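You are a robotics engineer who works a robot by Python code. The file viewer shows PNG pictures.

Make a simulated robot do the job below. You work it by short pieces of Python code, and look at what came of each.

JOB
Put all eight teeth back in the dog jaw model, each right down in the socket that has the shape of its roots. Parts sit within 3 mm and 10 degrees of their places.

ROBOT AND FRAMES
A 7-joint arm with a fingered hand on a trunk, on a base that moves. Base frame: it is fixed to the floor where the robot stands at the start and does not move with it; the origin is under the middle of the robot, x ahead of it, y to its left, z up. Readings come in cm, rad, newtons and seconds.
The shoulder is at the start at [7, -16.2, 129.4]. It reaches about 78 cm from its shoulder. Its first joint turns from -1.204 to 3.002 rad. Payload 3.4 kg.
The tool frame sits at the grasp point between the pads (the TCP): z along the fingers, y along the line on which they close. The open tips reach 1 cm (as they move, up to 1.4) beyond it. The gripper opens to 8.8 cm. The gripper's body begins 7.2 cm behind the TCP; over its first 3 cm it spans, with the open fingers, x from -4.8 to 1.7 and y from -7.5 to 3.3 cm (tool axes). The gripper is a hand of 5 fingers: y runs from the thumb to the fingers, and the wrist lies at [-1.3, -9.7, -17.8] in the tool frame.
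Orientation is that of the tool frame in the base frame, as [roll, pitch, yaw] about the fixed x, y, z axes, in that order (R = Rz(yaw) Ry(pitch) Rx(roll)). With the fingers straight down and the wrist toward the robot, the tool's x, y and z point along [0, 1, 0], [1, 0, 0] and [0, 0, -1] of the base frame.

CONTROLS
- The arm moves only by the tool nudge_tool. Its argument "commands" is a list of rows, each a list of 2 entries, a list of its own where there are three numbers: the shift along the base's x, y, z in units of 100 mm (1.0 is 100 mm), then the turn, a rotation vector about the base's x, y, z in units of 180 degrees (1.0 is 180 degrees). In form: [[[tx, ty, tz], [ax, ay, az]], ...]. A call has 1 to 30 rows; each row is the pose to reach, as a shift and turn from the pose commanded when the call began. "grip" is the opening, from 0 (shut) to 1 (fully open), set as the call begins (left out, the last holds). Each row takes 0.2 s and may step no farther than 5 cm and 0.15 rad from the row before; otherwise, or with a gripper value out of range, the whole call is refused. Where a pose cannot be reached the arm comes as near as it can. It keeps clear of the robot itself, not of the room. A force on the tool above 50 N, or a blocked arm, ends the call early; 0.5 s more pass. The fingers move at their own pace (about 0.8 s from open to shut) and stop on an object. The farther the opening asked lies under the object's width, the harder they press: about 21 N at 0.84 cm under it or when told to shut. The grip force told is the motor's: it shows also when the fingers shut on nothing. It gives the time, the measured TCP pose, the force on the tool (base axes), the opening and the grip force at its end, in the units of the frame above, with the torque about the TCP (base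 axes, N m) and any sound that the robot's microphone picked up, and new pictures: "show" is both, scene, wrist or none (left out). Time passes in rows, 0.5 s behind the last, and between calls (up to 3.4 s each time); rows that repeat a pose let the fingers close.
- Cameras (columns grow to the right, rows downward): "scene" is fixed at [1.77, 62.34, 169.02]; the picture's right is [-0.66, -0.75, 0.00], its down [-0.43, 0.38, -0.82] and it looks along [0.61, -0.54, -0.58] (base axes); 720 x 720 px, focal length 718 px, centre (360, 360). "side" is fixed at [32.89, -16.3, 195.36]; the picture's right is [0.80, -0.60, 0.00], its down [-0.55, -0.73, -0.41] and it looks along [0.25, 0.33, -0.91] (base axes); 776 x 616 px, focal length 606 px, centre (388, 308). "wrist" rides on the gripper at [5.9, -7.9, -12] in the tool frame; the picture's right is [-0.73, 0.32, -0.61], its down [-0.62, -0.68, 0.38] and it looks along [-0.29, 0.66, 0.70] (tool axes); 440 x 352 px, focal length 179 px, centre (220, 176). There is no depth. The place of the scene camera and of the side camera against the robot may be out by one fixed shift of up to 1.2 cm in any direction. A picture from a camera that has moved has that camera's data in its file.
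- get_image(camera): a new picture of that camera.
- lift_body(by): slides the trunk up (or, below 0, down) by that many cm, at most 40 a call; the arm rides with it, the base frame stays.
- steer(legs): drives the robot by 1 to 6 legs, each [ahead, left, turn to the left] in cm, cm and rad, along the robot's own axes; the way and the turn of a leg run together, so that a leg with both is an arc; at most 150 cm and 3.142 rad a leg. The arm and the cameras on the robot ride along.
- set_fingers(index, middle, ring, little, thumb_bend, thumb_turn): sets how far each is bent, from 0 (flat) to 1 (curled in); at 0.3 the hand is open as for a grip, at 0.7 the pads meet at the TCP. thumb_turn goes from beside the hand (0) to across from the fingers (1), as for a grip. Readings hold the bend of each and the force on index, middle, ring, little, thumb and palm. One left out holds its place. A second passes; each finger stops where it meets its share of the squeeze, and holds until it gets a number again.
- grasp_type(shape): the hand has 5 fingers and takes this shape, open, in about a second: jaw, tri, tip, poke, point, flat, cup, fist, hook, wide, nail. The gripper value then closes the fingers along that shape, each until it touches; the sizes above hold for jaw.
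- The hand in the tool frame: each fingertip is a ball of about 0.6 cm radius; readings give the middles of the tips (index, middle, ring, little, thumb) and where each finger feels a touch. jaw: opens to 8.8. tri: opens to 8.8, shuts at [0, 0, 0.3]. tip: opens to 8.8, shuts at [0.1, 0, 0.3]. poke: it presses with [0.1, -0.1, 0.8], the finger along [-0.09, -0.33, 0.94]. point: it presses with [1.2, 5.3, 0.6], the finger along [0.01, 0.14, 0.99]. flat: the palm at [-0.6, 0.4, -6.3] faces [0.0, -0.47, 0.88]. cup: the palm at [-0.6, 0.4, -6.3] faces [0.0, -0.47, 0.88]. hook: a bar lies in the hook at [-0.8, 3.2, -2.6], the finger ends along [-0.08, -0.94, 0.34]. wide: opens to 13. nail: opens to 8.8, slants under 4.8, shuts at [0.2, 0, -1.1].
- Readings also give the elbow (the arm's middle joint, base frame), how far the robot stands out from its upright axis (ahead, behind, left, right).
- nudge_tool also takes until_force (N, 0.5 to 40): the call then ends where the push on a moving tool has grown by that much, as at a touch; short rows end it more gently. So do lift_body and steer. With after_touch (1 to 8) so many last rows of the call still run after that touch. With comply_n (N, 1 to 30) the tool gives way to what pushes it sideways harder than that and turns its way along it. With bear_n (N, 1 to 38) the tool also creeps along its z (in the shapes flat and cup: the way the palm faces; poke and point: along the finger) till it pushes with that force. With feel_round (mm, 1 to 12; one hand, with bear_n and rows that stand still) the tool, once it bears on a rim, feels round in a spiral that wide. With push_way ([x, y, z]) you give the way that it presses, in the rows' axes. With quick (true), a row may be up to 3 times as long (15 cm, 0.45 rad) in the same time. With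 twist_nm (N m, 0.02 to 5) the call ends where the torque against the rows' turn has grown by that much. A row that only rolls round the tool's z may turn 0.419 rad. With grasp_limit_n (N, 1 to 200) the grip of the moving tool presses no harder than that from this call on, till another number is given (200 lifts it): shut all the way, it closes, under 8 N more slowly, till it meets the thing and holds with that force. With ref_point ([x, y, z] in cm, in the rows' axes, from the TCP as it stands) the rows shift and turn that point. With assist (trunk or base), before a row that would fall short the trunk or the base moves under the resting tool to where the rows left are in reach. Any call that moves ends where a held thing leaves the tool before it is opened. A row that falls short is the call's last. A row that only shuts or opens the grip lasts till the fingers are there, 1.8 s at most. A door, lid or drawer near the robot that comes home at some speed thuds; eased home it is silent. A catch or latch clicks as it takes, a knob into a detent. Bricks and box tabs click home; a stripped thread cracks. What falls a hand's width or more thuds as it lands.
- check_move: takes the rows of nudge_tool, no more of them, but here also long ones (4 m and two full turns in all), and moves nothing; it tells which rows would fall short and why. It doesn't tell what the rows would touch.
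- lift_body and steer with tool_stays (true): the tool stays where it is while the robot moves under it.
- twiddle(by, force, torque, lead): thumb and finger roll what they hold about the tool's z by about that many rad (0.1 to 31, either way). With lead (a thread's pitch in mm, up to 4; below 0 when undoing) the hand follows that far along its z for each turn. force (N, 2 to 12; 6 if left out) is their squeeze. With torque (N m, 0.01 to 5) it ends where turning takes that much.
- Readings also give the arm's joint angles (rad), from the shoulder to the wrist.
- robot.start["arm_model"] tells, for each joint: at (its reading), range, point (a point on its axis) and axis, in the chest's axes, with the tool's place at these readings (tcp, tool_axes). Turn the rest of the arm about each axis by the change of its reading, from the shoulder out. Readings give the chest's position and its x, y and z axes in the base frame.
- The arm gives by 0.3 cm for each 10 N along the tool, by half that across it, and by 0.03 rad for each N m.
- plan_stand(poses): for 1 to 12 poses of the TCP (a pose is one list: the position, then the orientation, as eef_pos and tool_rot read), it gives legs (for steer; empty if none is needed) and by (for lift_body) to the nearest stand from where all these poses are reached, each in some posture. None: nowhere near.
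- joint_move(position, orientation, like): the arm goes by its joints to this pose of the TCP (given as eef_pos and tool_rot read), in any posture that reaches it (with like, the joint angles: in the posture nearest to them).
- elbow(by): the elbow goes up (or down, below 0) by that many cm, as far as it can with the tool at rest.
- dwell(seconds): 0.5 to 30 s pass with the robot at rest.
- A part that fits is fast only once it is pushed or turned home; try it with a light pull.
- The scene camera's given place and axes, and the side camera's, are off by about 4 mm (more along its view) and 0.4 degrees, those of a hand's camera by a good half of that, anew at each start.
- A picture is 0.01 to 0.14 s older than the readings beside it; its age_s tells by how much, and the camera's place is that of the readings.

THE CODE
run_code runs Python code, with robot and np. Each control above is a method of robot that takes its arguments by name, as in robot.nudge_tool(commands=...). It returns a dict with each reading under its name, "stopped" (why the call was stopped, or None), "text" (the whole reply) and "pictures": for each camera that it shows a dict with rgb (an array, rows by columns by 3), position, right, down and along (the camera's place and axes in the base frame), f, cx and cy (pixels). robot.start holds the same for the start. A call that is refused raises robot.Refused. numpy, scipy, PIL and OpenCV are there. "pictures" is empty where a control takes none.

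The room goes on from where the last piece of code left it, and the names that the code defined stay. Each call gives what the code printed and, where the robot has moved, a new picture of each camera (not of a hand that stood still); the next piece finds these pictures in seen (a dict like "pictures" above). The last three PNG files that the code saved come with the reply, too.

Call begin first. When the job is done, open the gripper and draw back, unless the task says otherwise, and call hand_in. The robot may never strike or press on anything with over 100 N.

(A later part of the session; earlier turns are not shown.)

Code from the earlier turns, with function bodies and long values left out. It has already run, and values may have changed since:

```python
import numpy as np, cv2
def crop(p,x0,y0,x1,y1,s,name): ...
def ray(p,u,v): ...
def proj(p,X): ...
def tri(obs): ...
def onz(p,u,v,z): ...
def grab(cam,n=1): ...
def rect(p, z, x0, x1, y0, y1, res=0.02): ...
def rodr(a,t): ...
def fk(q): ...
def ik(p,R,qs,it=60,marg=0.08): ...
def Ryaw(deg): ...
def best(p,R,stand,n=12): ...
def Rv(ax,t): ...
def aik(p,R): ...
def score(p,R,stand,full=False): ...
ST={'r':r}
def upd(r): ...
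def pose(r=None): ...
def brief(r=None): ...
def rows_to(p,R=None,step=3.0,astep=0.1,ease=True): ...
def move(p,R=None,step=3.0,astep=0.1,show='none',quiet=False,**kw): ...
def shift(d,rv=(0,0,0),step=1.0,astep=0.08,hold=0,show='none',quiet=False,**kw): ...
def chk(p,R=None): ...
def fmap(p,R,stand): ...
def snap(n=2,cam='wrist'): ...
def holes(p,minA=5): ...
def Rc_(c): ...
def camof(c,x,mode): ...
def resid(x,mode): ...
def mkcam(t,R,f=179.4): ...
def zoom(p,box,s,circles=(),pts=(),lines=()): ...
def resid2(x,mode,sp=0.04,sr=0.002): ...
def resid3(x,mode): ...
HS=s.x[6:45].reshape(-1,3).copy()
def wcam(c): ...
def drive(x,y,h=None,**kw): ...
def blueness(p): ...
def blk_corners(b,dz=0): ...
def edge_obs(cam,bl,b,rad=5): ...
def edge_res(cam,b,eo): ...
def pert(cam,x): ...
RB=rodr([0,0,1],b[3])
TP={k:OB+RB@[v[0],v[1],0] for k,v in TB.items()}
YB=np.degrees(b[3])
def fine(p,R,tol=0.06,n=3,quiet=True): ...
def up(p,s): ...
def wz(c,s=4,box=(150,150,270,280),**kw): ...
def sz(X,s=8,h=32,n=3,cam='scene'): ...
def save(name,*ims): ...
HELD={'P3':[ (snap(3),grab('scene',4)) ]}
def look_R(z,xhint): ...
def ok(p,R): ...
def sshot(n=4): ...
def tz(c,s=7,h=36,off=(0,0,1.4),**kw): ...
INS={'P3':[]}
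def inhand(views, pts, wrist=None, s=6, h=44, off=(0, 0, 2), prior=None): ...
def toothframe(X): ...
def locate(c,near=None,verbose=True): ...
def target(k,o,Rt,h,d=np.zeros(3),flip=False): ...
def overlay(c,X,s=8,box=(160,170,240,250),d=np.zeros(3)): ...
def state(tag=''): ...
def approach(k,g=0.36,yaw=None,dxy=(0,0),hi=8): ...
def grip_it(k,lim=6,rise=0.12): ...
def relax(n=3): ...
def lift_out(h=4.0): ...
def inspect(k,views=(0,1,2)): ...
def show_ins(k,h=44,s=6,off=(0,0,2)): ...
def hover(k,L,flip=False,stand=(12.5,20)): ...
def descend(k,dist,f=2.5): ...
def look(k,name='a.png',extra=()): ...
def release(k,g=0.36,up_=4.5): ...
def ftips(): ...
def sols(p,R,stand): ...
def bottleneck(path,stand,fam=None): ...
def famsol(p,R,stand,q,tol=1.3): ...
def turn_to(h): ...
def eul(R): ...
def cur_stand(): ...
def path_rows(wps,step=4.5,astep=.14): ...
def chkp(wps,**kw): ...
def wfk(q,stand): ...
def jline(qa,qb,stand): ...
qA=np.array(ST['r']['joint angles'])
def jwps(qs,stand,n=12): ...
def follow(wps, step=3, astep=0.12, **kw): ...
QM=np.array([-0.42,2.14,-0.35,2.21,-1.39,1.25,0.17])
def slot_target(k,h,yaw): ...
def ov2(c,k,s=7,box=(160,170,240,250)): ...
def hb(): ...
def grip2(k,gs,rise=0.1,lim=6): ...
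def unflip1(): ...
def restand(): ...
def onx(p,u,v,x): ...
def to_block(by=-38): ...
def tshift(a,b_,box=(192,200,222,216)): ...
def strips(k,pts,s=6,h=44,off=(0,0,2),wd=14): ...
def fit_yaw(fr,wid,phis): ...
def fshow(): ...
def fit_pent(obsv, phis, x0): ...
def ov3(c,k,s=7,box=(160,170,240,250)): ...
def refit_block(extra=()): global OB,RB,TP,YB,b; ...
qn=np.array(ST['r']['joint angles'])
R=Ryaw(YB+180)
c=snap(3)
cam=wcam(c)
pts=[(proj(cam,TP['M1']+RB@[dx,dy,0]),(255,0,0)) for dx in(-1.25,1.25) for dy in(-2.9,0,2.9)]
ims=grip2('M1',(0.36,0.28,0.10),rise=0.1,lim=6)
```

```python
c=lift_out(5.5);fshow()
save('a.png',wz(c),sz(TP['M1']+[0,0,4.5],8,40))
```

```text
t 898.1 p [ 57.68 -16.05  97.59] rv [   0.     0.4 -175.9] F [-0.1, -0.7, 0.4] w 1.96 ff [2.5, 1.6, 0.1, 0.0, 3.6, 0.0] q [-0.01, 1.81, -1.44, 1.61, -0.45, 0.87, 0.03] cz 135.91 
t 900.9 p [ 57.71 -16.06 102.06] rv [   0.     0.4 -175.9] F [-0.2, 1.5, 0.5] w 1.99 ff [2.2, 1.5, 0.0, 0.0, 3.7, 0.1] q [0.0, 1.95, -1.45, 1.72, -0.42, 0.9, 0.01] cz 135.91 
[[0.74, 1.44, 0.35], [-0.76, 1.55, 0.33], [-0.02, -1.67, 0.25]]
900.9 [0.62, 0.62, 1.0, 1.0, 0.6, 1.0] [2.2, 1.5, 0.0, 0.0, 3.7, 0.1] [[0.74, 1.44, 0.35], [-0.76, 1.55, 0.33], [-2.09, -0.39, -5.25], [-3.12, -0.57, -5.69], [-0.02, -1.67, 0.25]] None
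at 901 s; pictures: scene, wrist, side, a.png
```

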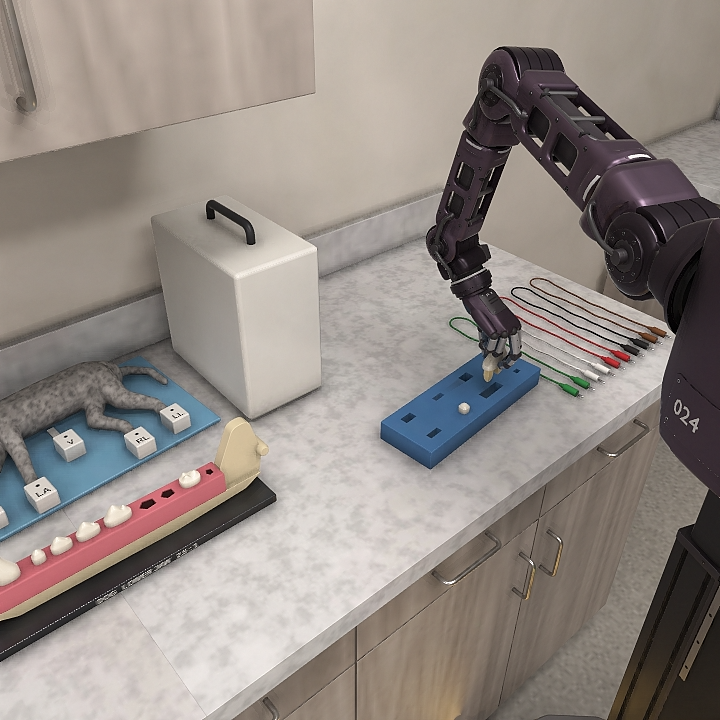

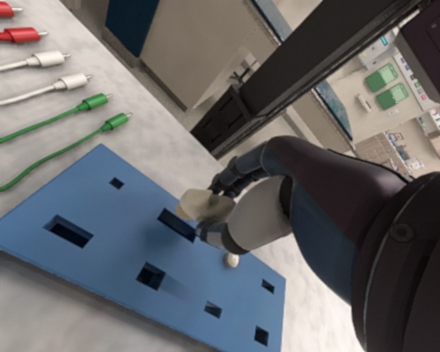

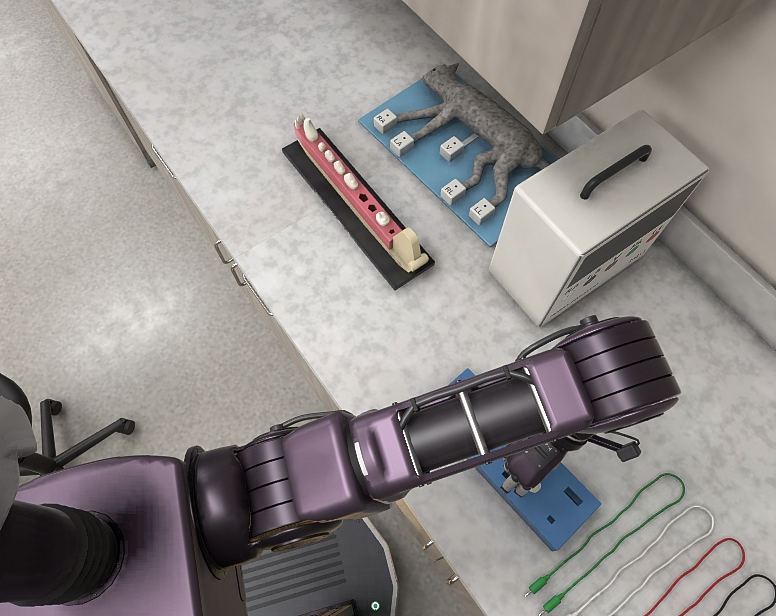

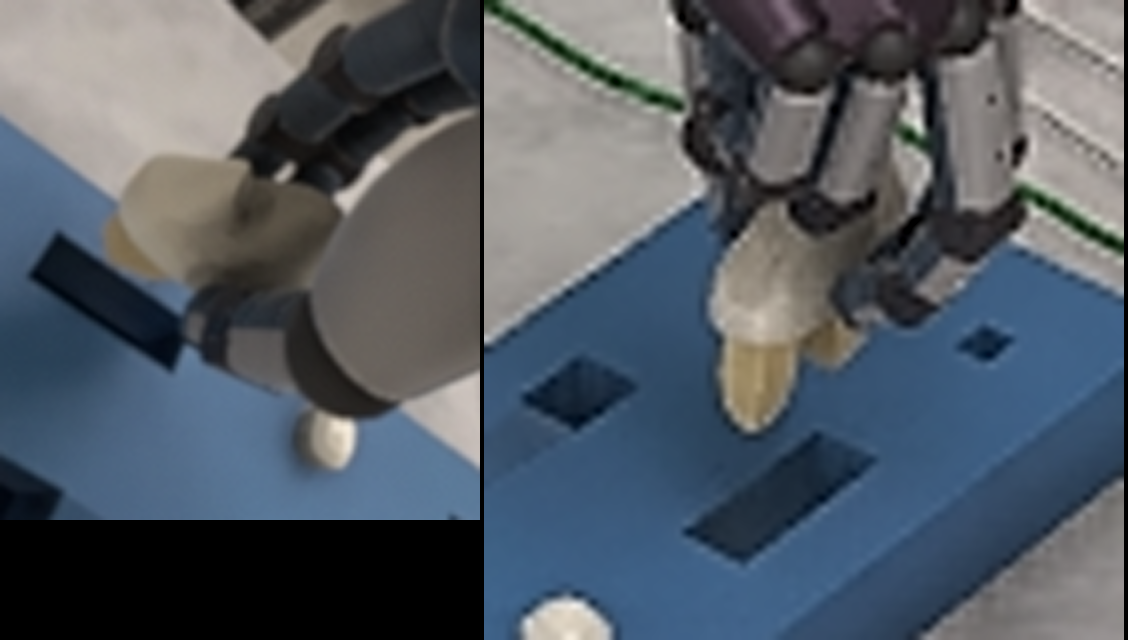

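```python
p=pose()[0];move([p[0],p[1],106],None,step=1.5,quiet=True)
move([60,-9,108.4],Ryaw(185),step=2,quiet=True)
upd(robot.lift_body(by=142-ST['r']['chest position'][2]))
drive(5,-2)
g=follow([([50.5,1,116],Ryaw(-130)),([50.5,3,116],Ryaw(-90))],astep=.1)
print(g,np.array(ST['r']['joint angles'])-QM);fshow()
```

```text
t 906.2 p [ 52.47  -6.93 114.18] rv [ 1.000e-01 -3.000e-01 -1.749e+02] F [-0.6, 0.7, -1.5] w 1.99 ff [2.3, 1.5, 0.1, 0.0, 3.7, 0.0] q [-0.06, 2.08, -1.16, 1.77, -0.46, 1.07, 0.22] cz 141.79 
   base [4.9, -1.86, 141.79] [4.44, -1.13, 1.196]
t 909.9 p [ 50.38   3.02 116.04] rv [  0.4   0.2 -89.7] F [0.6, 0.2, 0.2] w 1.9 ff [2.8, 2.5, 0.0, 0.0, 5.4, 0.0] q [-0.47, 2.23, -0.38, 2.21, -1.35, 1.13, 0.14] cz 141.93 
True [-0.051  0.091 -0.034  0.003  0.043 -0.116 -0.027]
909.9 [0.62, 0.61, 1.0, 1.0, 0.61, 1.0] [2.8, 2.5, 0.0, 0.0, 5.4, 0.0] [[0.71, 1.37, 0.37], [-0.76, 1.55, 0.33], [-2.12, -0.43, -5.42], [-3.14, -0.5, -5.92], [0.02, -1.58, 0.15]] None
at 910 s; pictures: scene, wrist, side
```

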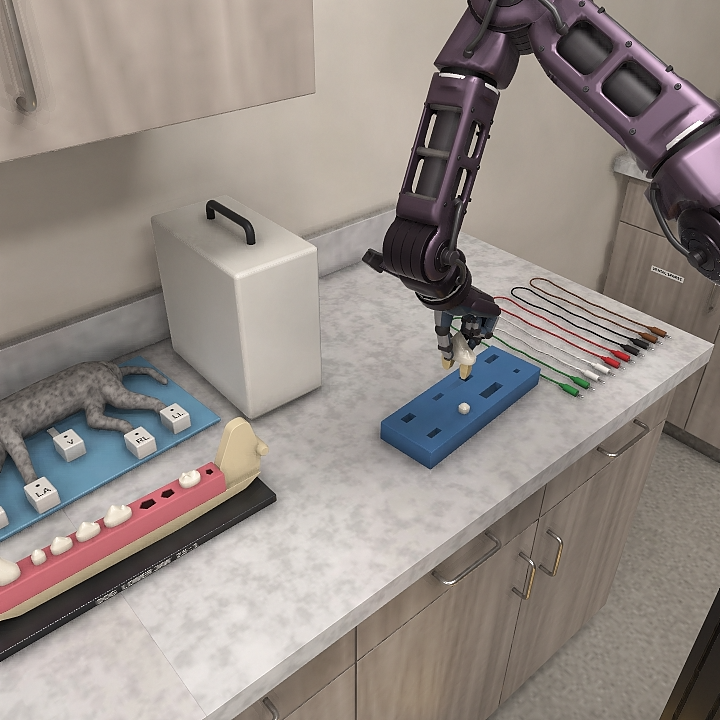

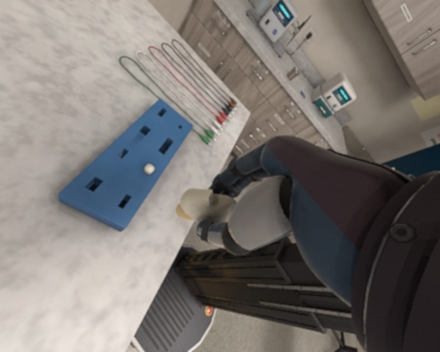

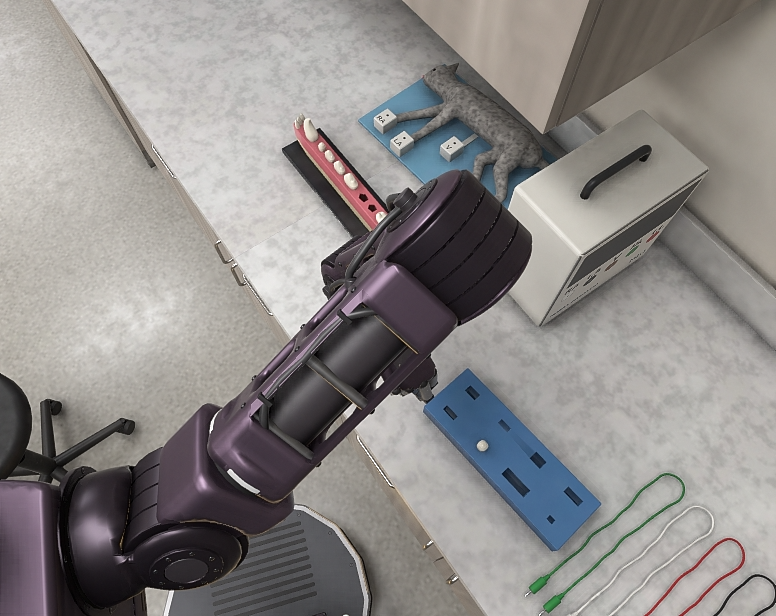

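```python
qn=np.array(ST['r']['joint angles'])
g=follow(jwps([qn,qA],cur_stand(),28))
print(g,np.array(ST['r']['joint angles']),qA);fshow()
```

```text
t 916.1 p [ 48.79  25.39 112.95] rv [ 5.3 13.2 33. ] F [-0.1, 0.0, 0.1] w 2.01 ff [3.1, 2.9, 0.1, 0.0, 5.6, 0.1] q [-0.81, 2.0, 0.23, 2.17, -2.31, 0.81, -1.19] cz 141.29 
t 917.9 p [ 50.18  29.17 116.16] rv [-0.1 -0.3 50. ] F [0.3, 1.0, -0.1] w 1.8 ff [2.4, 2.7, 0.0, 0.0, 5.1, 0.0] q [-0.79, 2.12, 0.25, 2.16, -2.46, 0.82, -1.32] cz 141.29 
True [-0.794  2.117  0.251  2.162 -2.459  0.822 -1.325] [ 1.901  1.292 -2.262  2.155 -2.405  1.052 -1.655]
917.9 [0.63, 0.62, 1.0, 1.0, 0.62, 1.0] [2.4, 2.7, 0.0, 0.0, 5.1, 0.0] [[0.71, 1.37, 0.37], [-0.64, 1.44, 0.3], [-2.12, -0.43, -5.57], [-3.14, -0.5, -5.92], [0.0, -1.69, 0.28]] None
at 918 s; pictures: scene, wrist, side
```

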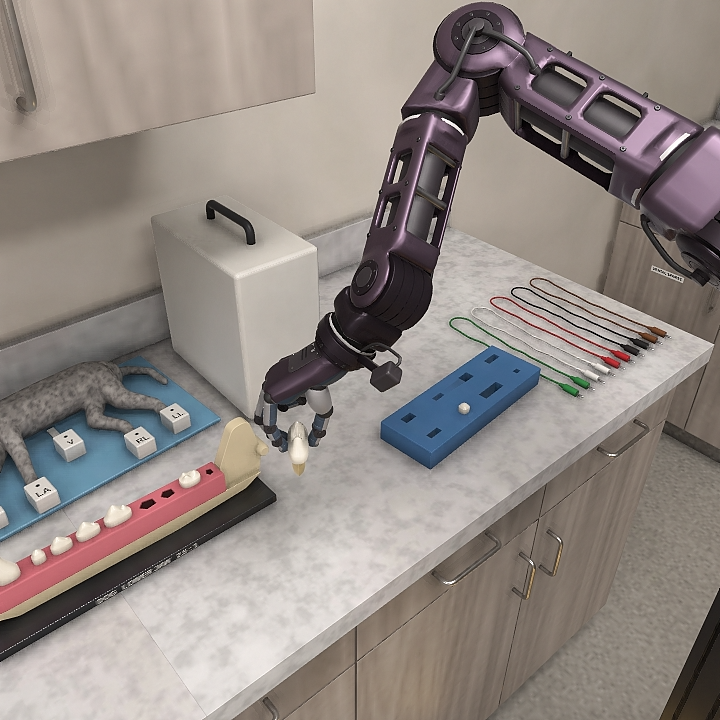

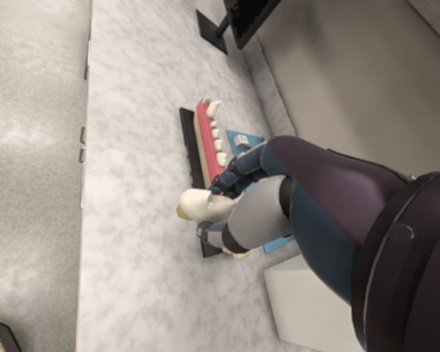

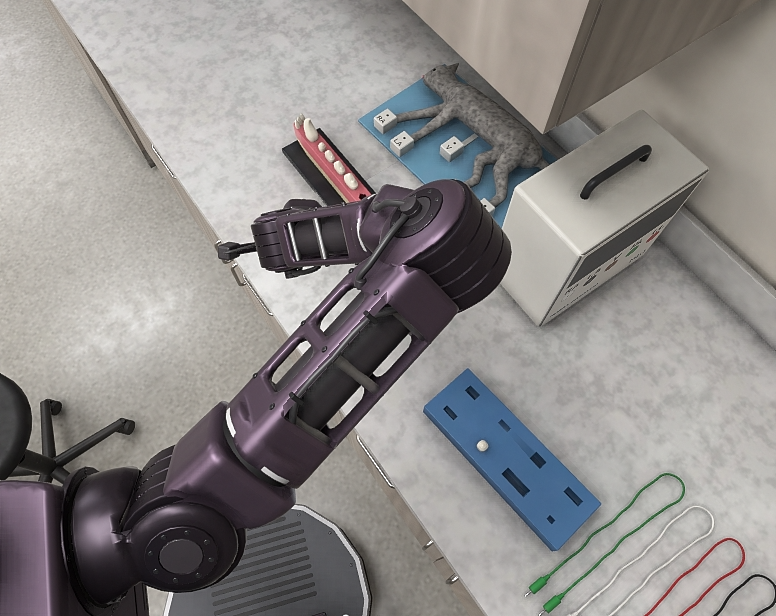

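```python
p,Rn=pose()
r=upd(robot.joint_move(position=p.tolist(),orientation=eul(Rn),like=qA.tolist()));brief();fshow()
if np.abs(np.array(r['joint angles'])-qA).max()<.4:
    restand();fshow()
```

```text
t 923.1 p [ 50.17  29.21 116.17] rv [-0.1 -0.  49.7] F [0.2, -0.3, -0.6] w 1.93 ff [3.1, 2.7, 0.0, 0.0, 5.7, 0.1] q [1.54, 1.32, -1.92, 2.12, -2.47, 1.08, -1.69] cz 144.06 
923.1 [0.62, 0.62, 1.0, 1.0, 0.6, 1.0] [3.1, 2.7, 0.0, 0.0, 5.7, 0.1] [[0.71, 1.37, 0.37], [-0.64, 1.44, 0.3], [-2.12, -0.43, -5.57], [-3.14, -0.5, -5.92], [0.08, -1.58, 0.22]] None
t 924.8 p [ 47.97  41.92 122.9 ] rv [-0.1 -0.2 20.1] F [-0.5, 0.5, -0.5] w 1.92 ff [2.9, 2.7, 0.0, 0.0, 5.4, 0.0] q [1.81, 0.74, -2.04, 1.7, -2.08, 1.42, -1.25] cz 144.12 
t 928.5 p [ 60.15  24.5  111.83] rv [-0.1 -0.2  0.4] F [-0.1, 0.5, -0.5] w 1.92 ff [2.7, 2.7, 0.0, 0.1, 5.4, 0.0] q [1.82, 0.74, -2.05, 1.7, -2.07, 1.41, -1.25] cz 132.66 
928.5 [0.62, 0.62, 1.0, 1.0, 0.61, 1.0] [2.7, 2.7, 0.0, 0.1, 5.4, 0.0] [[0.71, 1.37, 0.37], [-0.64, 1.44, 0.3], [-2.12, -0.43, -5.57], [-3.14, -0.5, -5.92], [0.04, -1.63, 0.19]] None
at 928 s; pictures: scene, wrist, side
```

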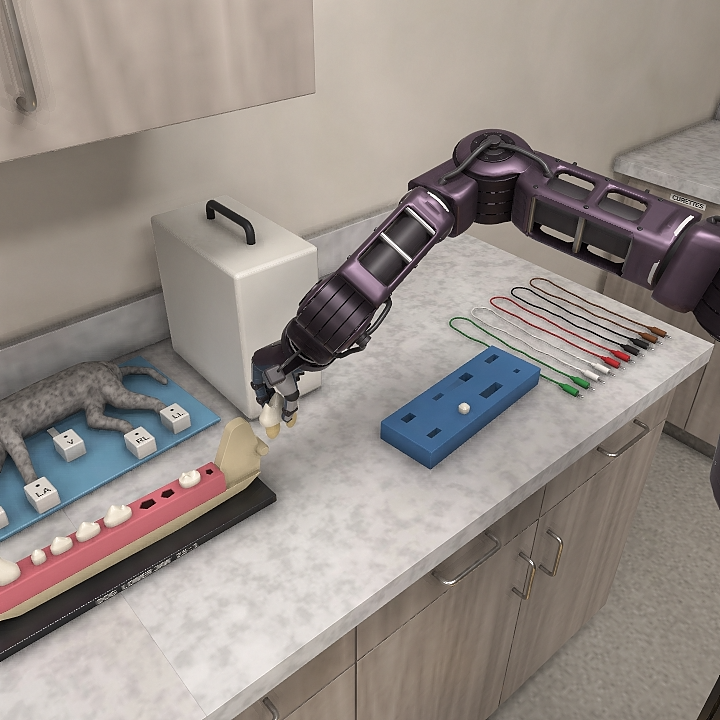

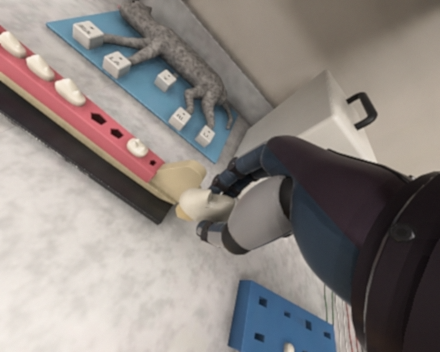

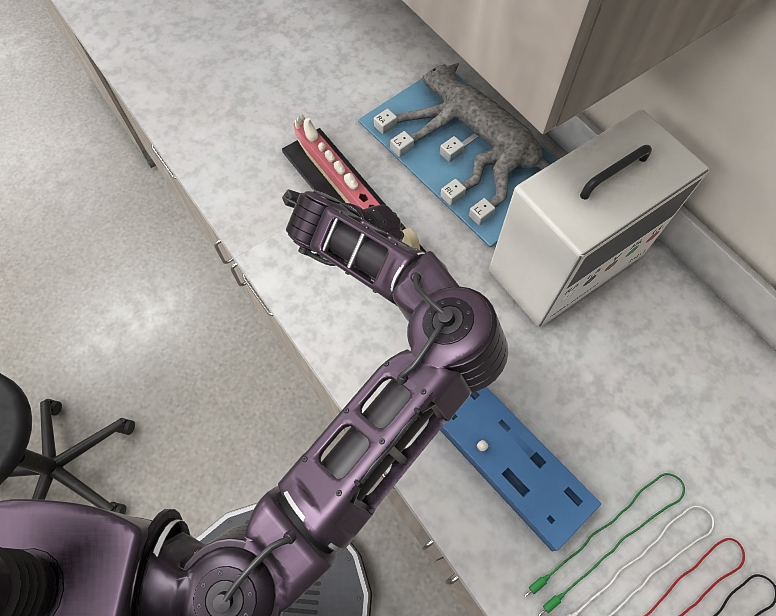

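```python
w0=inspect('M1');show_ins('M1',h=58,s=4.5);fshow()
save('a.png',wz(w0),wz(HELD['M1']))
```

```text
t 932.4 p [ 57.44  18.13 111.96] rv [ 0.1 -0.1  0. ] F [-0.3, 0.3, -0.9] w 1.89 ff [2.8, 2.7, 0.0, 0.0, 5.4, 0.1] q [1.94, 0.54, -2.25, 1.62, -1.91, 1.3, -1.15] cz 132.52 
   base [4.3, -12.03, 132.52] [3.88, -11.85, 0.847]
t 951.5 p [ 57.56  18.3  111.88] rv [ 0.2 -0.1 -0. ] F [0.2, -1.0, 0.2] w 1.91 ff [2.7, 2.1, 0.0, 0.0, 4.6, 0.0] q [2.0, 0.48, -2.37, 1.61, -1.84, 1.21, -1.12] cz 132.36 
[[0.7, 1.37, 0.27], [-0.66, 1.6, 0.24], [0.04, -1.63, 0.19]]
951.5 [0.63, 0.62, 1.0, 1.0, 0.62, 1.0] [2.7, 2.1, 0.0, 0.0, 4.6, 0.0] [[0.7, 1.37, 0.27], [-0.66, 1.6, 0.24], [-2.12, -0.43, -5.57], [-3.14, -0.5, -5.92], [0.04, -1.63, 0.19]] None
at 952 s; pictures: scene, wrist, side, b.png, a.png
```

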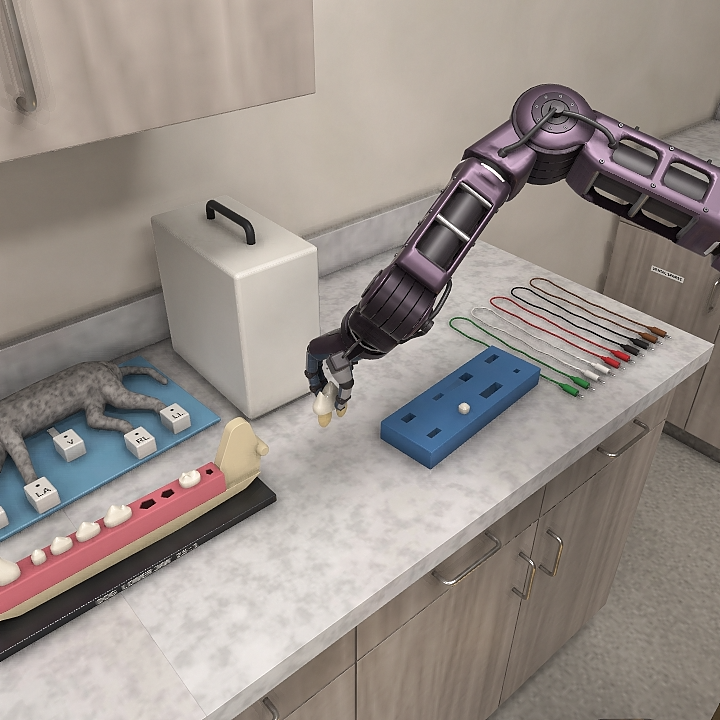

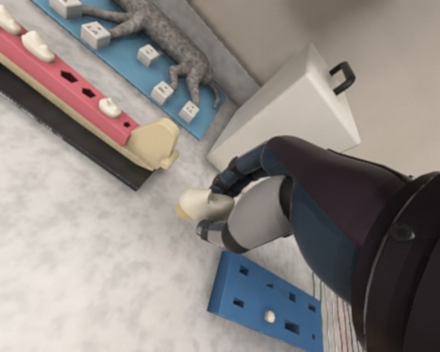

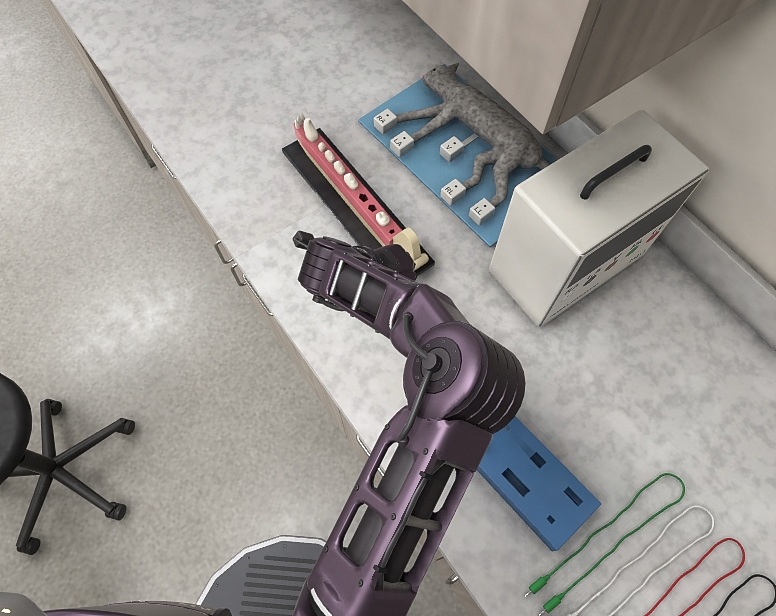

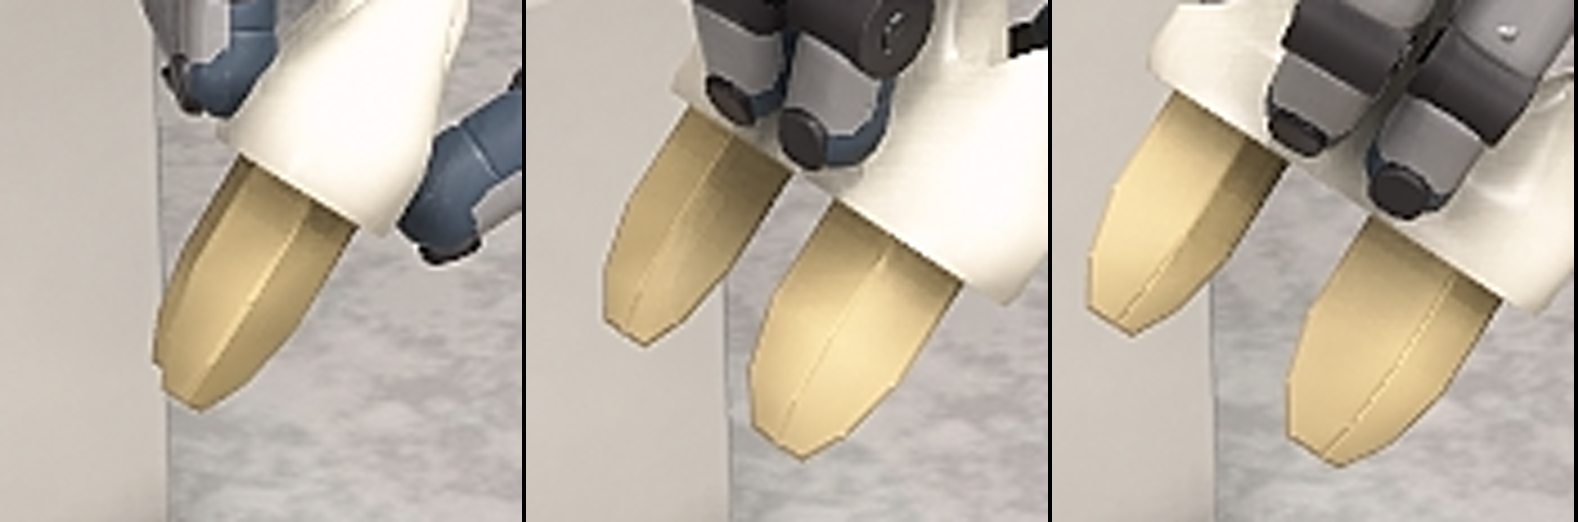

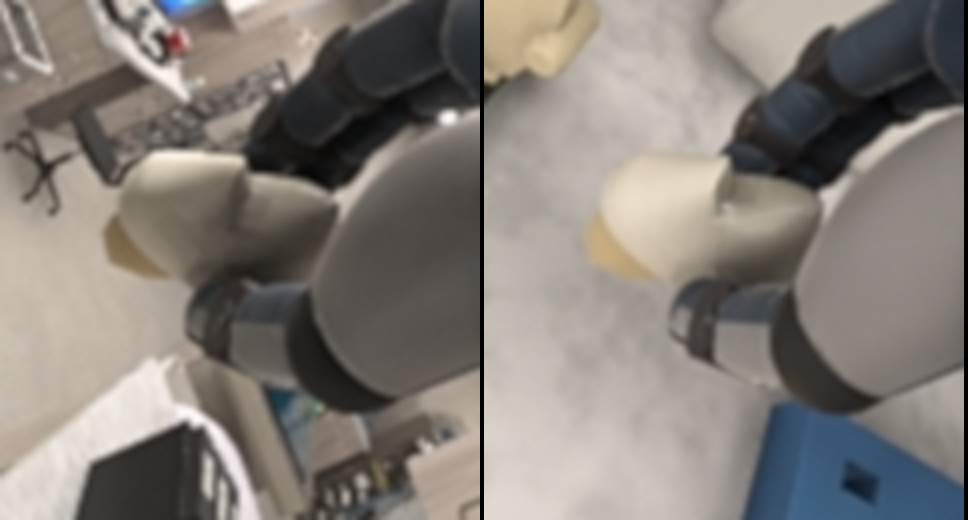

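```python
pts={'ft':{0:(183,399),1:(252,444),2:(262,450)},'fb':{0:(300,190),1:(373,241),2:(385,257)},
     'rt':{1:(99,332),2:(58,321)},'rb':{1:(217,141),2:(180,126)}}
X=inhand(INS['M1'],pts,s=4.5,h=58,prior=(np.array([-3.3,-1.0]),2.0))
o,Rt=toothframe(X)
print(np.linalg.norm(HS[8]-HS[9]))
save('a.png',overlay(HELD['M1'],X,8))
```

```text
cost 2.02 g [-3.6 -1.3] dv [ 0.3 -0.8  0.5 -0.1 -0.8  0.8]
   ft [ 1.41 -0.2   3.83] wrist px [177.8 214.4]
   fb [ 1.44 -0.05  1.07] wrist px [192.8 205. ]
   rt [-1.51 -0.12  3.78] wrist px [201.6 230.1]
   rb [-1.48 -0.05  1.03] wrist px [218.3 223.9]
root length 2.76 spacing 2.92
origin [-0.02 -0.05  1.05] rotvec deg (tool) [ 2.3 -0.6 -0.7]
2.885344538141341
at 952 s; pictures: a.png
```

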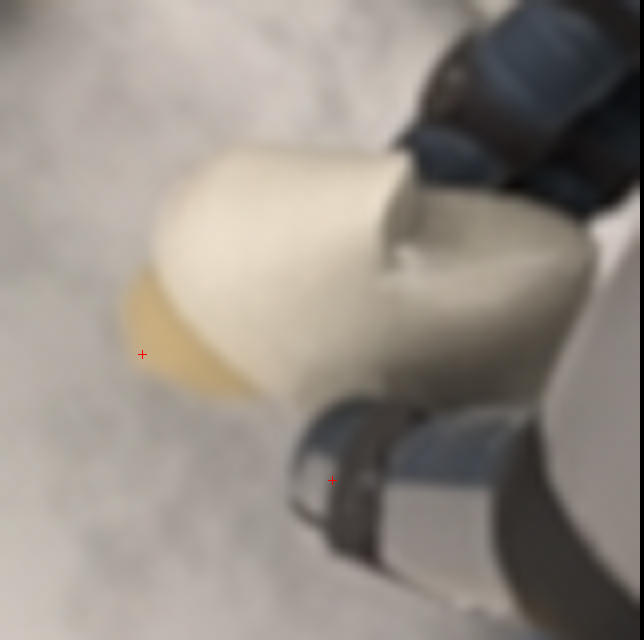

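```python
hover('M1',2.76,stand=(12.5,14))
```

```text
t 953.9 p [ 65.98  44.2  111.73] rv [-0.2 -0.1 -0.1] F [-0.3, 0.2, 0.0] w 1.69 ff [2.6, 3.0, 0.0, 0.0, 5.1, 0.0] q [2.0, 0.48, -2.37, 1.61, -1.84, 1.21, -1.13] cz 132.45 
   base [12.51, 14.19, 132.45] [12.32, 13.91, 0.844]
t 956.2 p [ 68.61  38.83 106.37] rv [ 0.7 -2.2 -1.7] F [0.4, 0.2, 0.3] w 1.65 ff [2.5, 3.0, 0.0, 0.1, 5.1, 0.1] q [1.89, 0.65, -2.38, 1.71, -2.09, 1.2, -1.02] cz 132.37 
holes [(8, -0.0, 0.01), (9, -0.0, -0.0), (12, 0.0, -0.01)]
t 958.1 p [ 68.72  38.82 103.56] rv [ 0.7 -2.3 -1.7] F [0.8, -0.4, -0.8] w 1.63 ff [3.1, 2.9, 0.1, 0.1, 5.6, 0.0] q [1.78, 0.66, -2.32, 1.67, -2.17, 1.21, -1.01] cz 132.68 
holes [(12, -0.04, 0.05)]
 base pt [ 68.71  38.81 102.51] h 3.21 meanF [-0.62, 0.02, -0.45] tips [[0.77, 1.38, 0.4], [-0.66, 1.6, 0.24], [0.02, -1.67, 0.35]] sound None
at 958 s; pictures: scene, wrist, side, a.png
```

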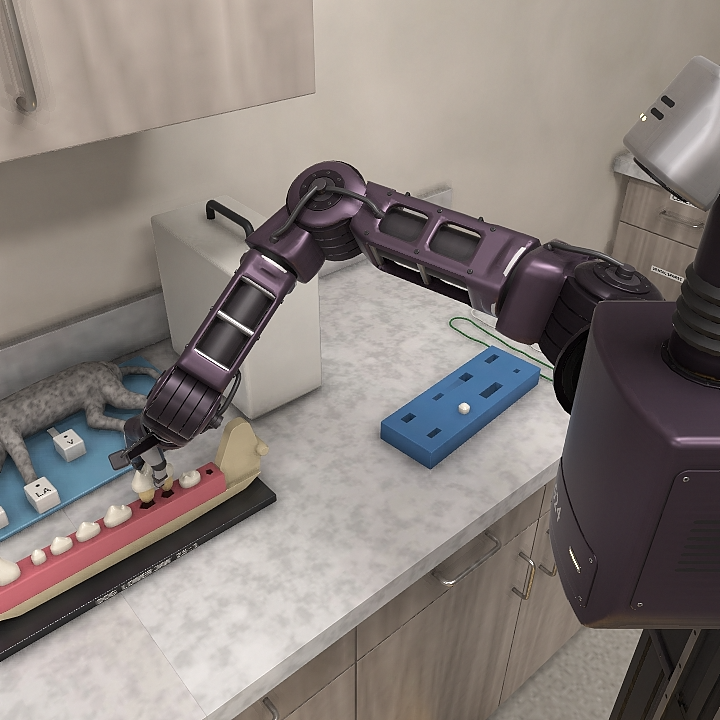

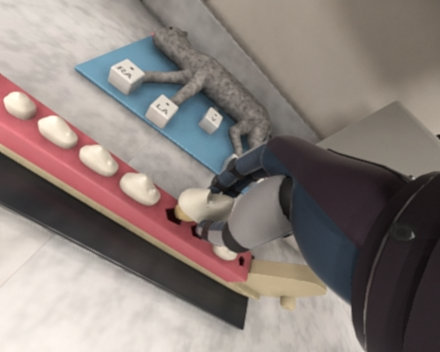

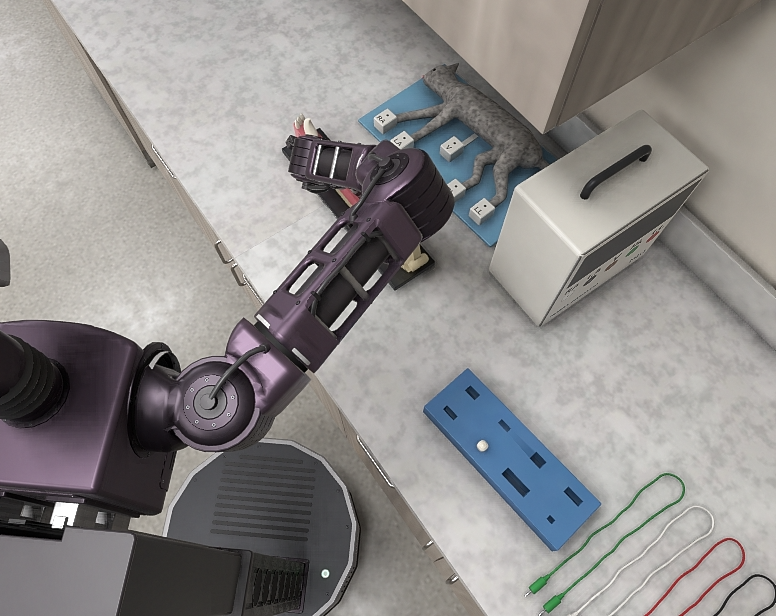

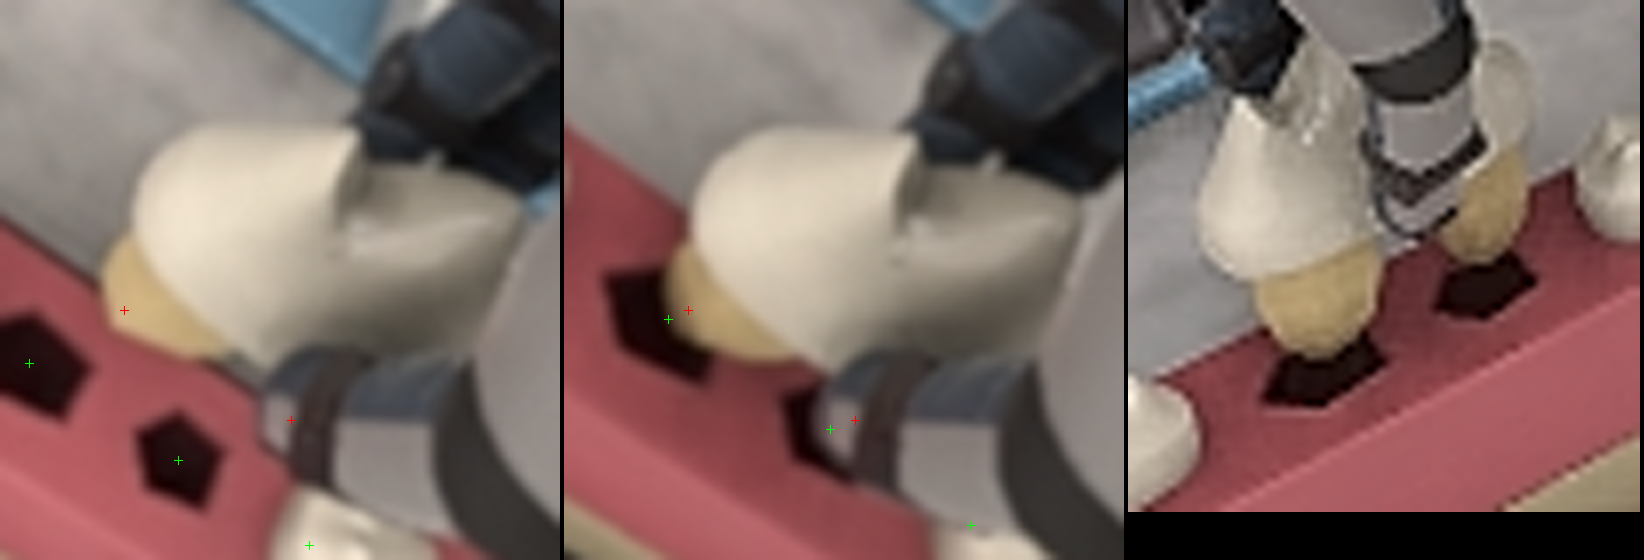

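```python
descend('M1',2.0,2.5);look('M1')
```

```text
t 964.1 p [ 68.71  38.89 101.78] rv [ 0.7 -2.3 -1.7] F [-0.1, 0.8, -0.5] w 1.92 ff [3.1, 2.6, 0.0, 0.0, 5.3, 0.1] q [1.73, 0.65, -2.32, 1.64, -2.2, 1.19, -0.98] cz 132.68 
 base pt [ 68.7   38.88 100.73] h 1.43 meanF [-0.39, 0.19, 0.46] tips [[0.64, 1.37, 0.36], [-0.65, 1.47, 0.36], [0.01, -1.62, 0.24]] sound None
at 964 s; pictures: scene, wrist, side, a.png
```

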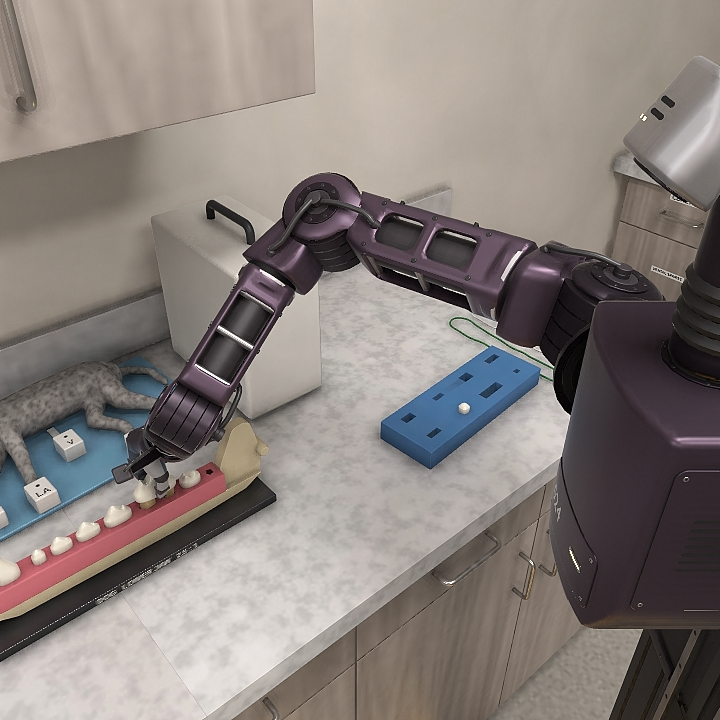

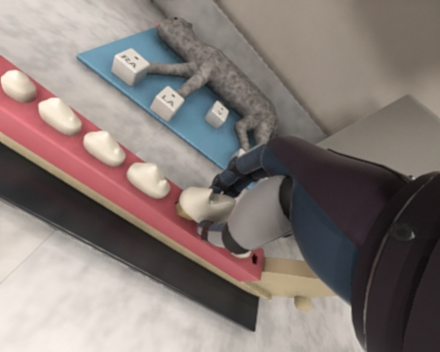

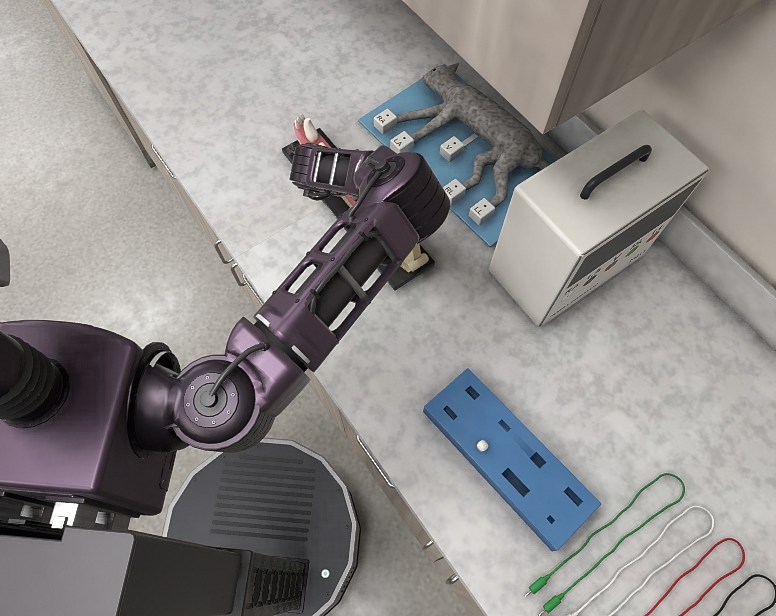

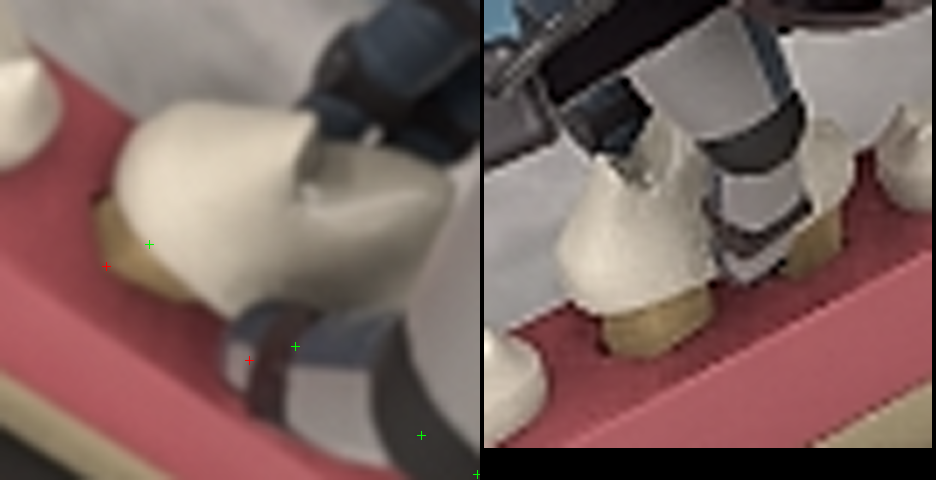

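```python
descend('M1',1.8,3.0);look('M1')
```

```text
t 969.7 p [ 68.74  38.88 100.24] rv [ 0.7 -2.3 -1.8] F [-0.1, 0.4, 0.6] w 1.93 ff [2.9, 2.9, 0.0, 0.0, 5.8, 0.0] q [1.7, 0.64, -2.32, 1.61, -2.22, 1.17, -0.97] cz 132.49 STOP:stopped in row 25: the force on the tool changed by as much as was asked; the commanded pose now lies on the row's line, as far along as the tool got
 base pt [68.73 38.87 99.19] h -0.11 meanF None tips [[0.64, 1.37, 0.36], [-0.65, 1.47, 0.36], [0.01, -1.62, 0.24]] sound None
at 970 s; pictures: scene, wrist, side, a.png
```

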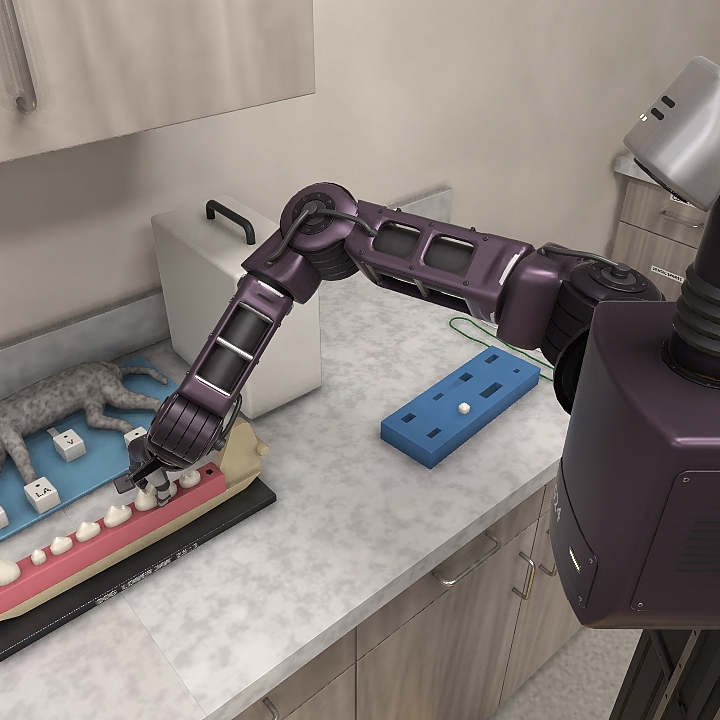

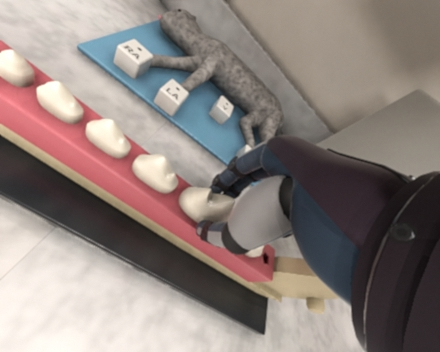

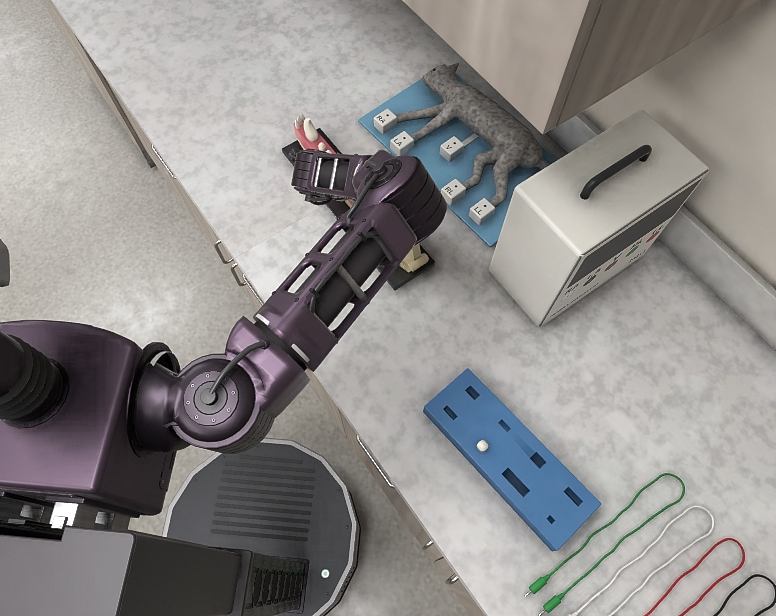

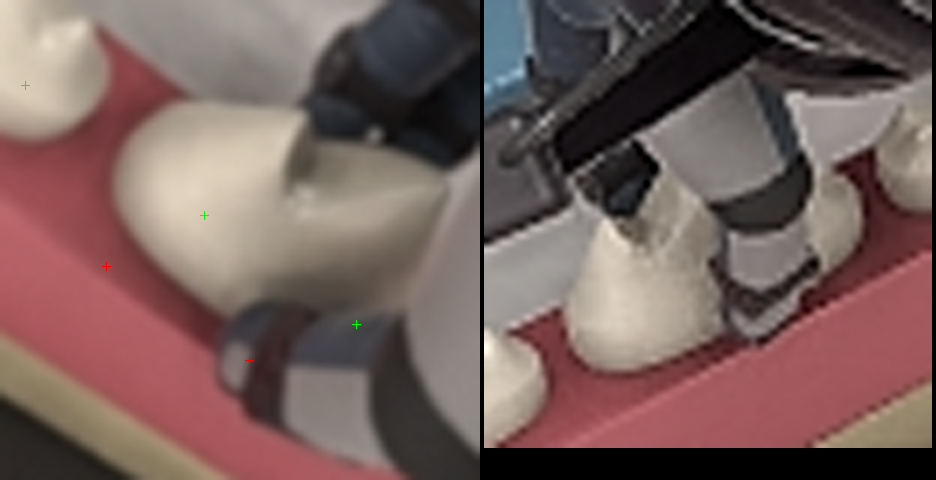

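```python
ims=release('M1',g=0.46,up_=6);save('a.png',*ims)
```

```text
t 974.1 p [ 68.65  38.79 106.15] rv [ 0.7 -2.3 -1.7] F [-0.2, 0.3, 0.2] w 4.07 ff [0.1, 0.0, 0.0, 0.1, 0.0, 0.0] q [1.83, 0.69, -2.29, 1.7, -2.13, 1.25, -1.05] cz 132.49
at 974 s; pictures: scene, wrist, side, a.png
```

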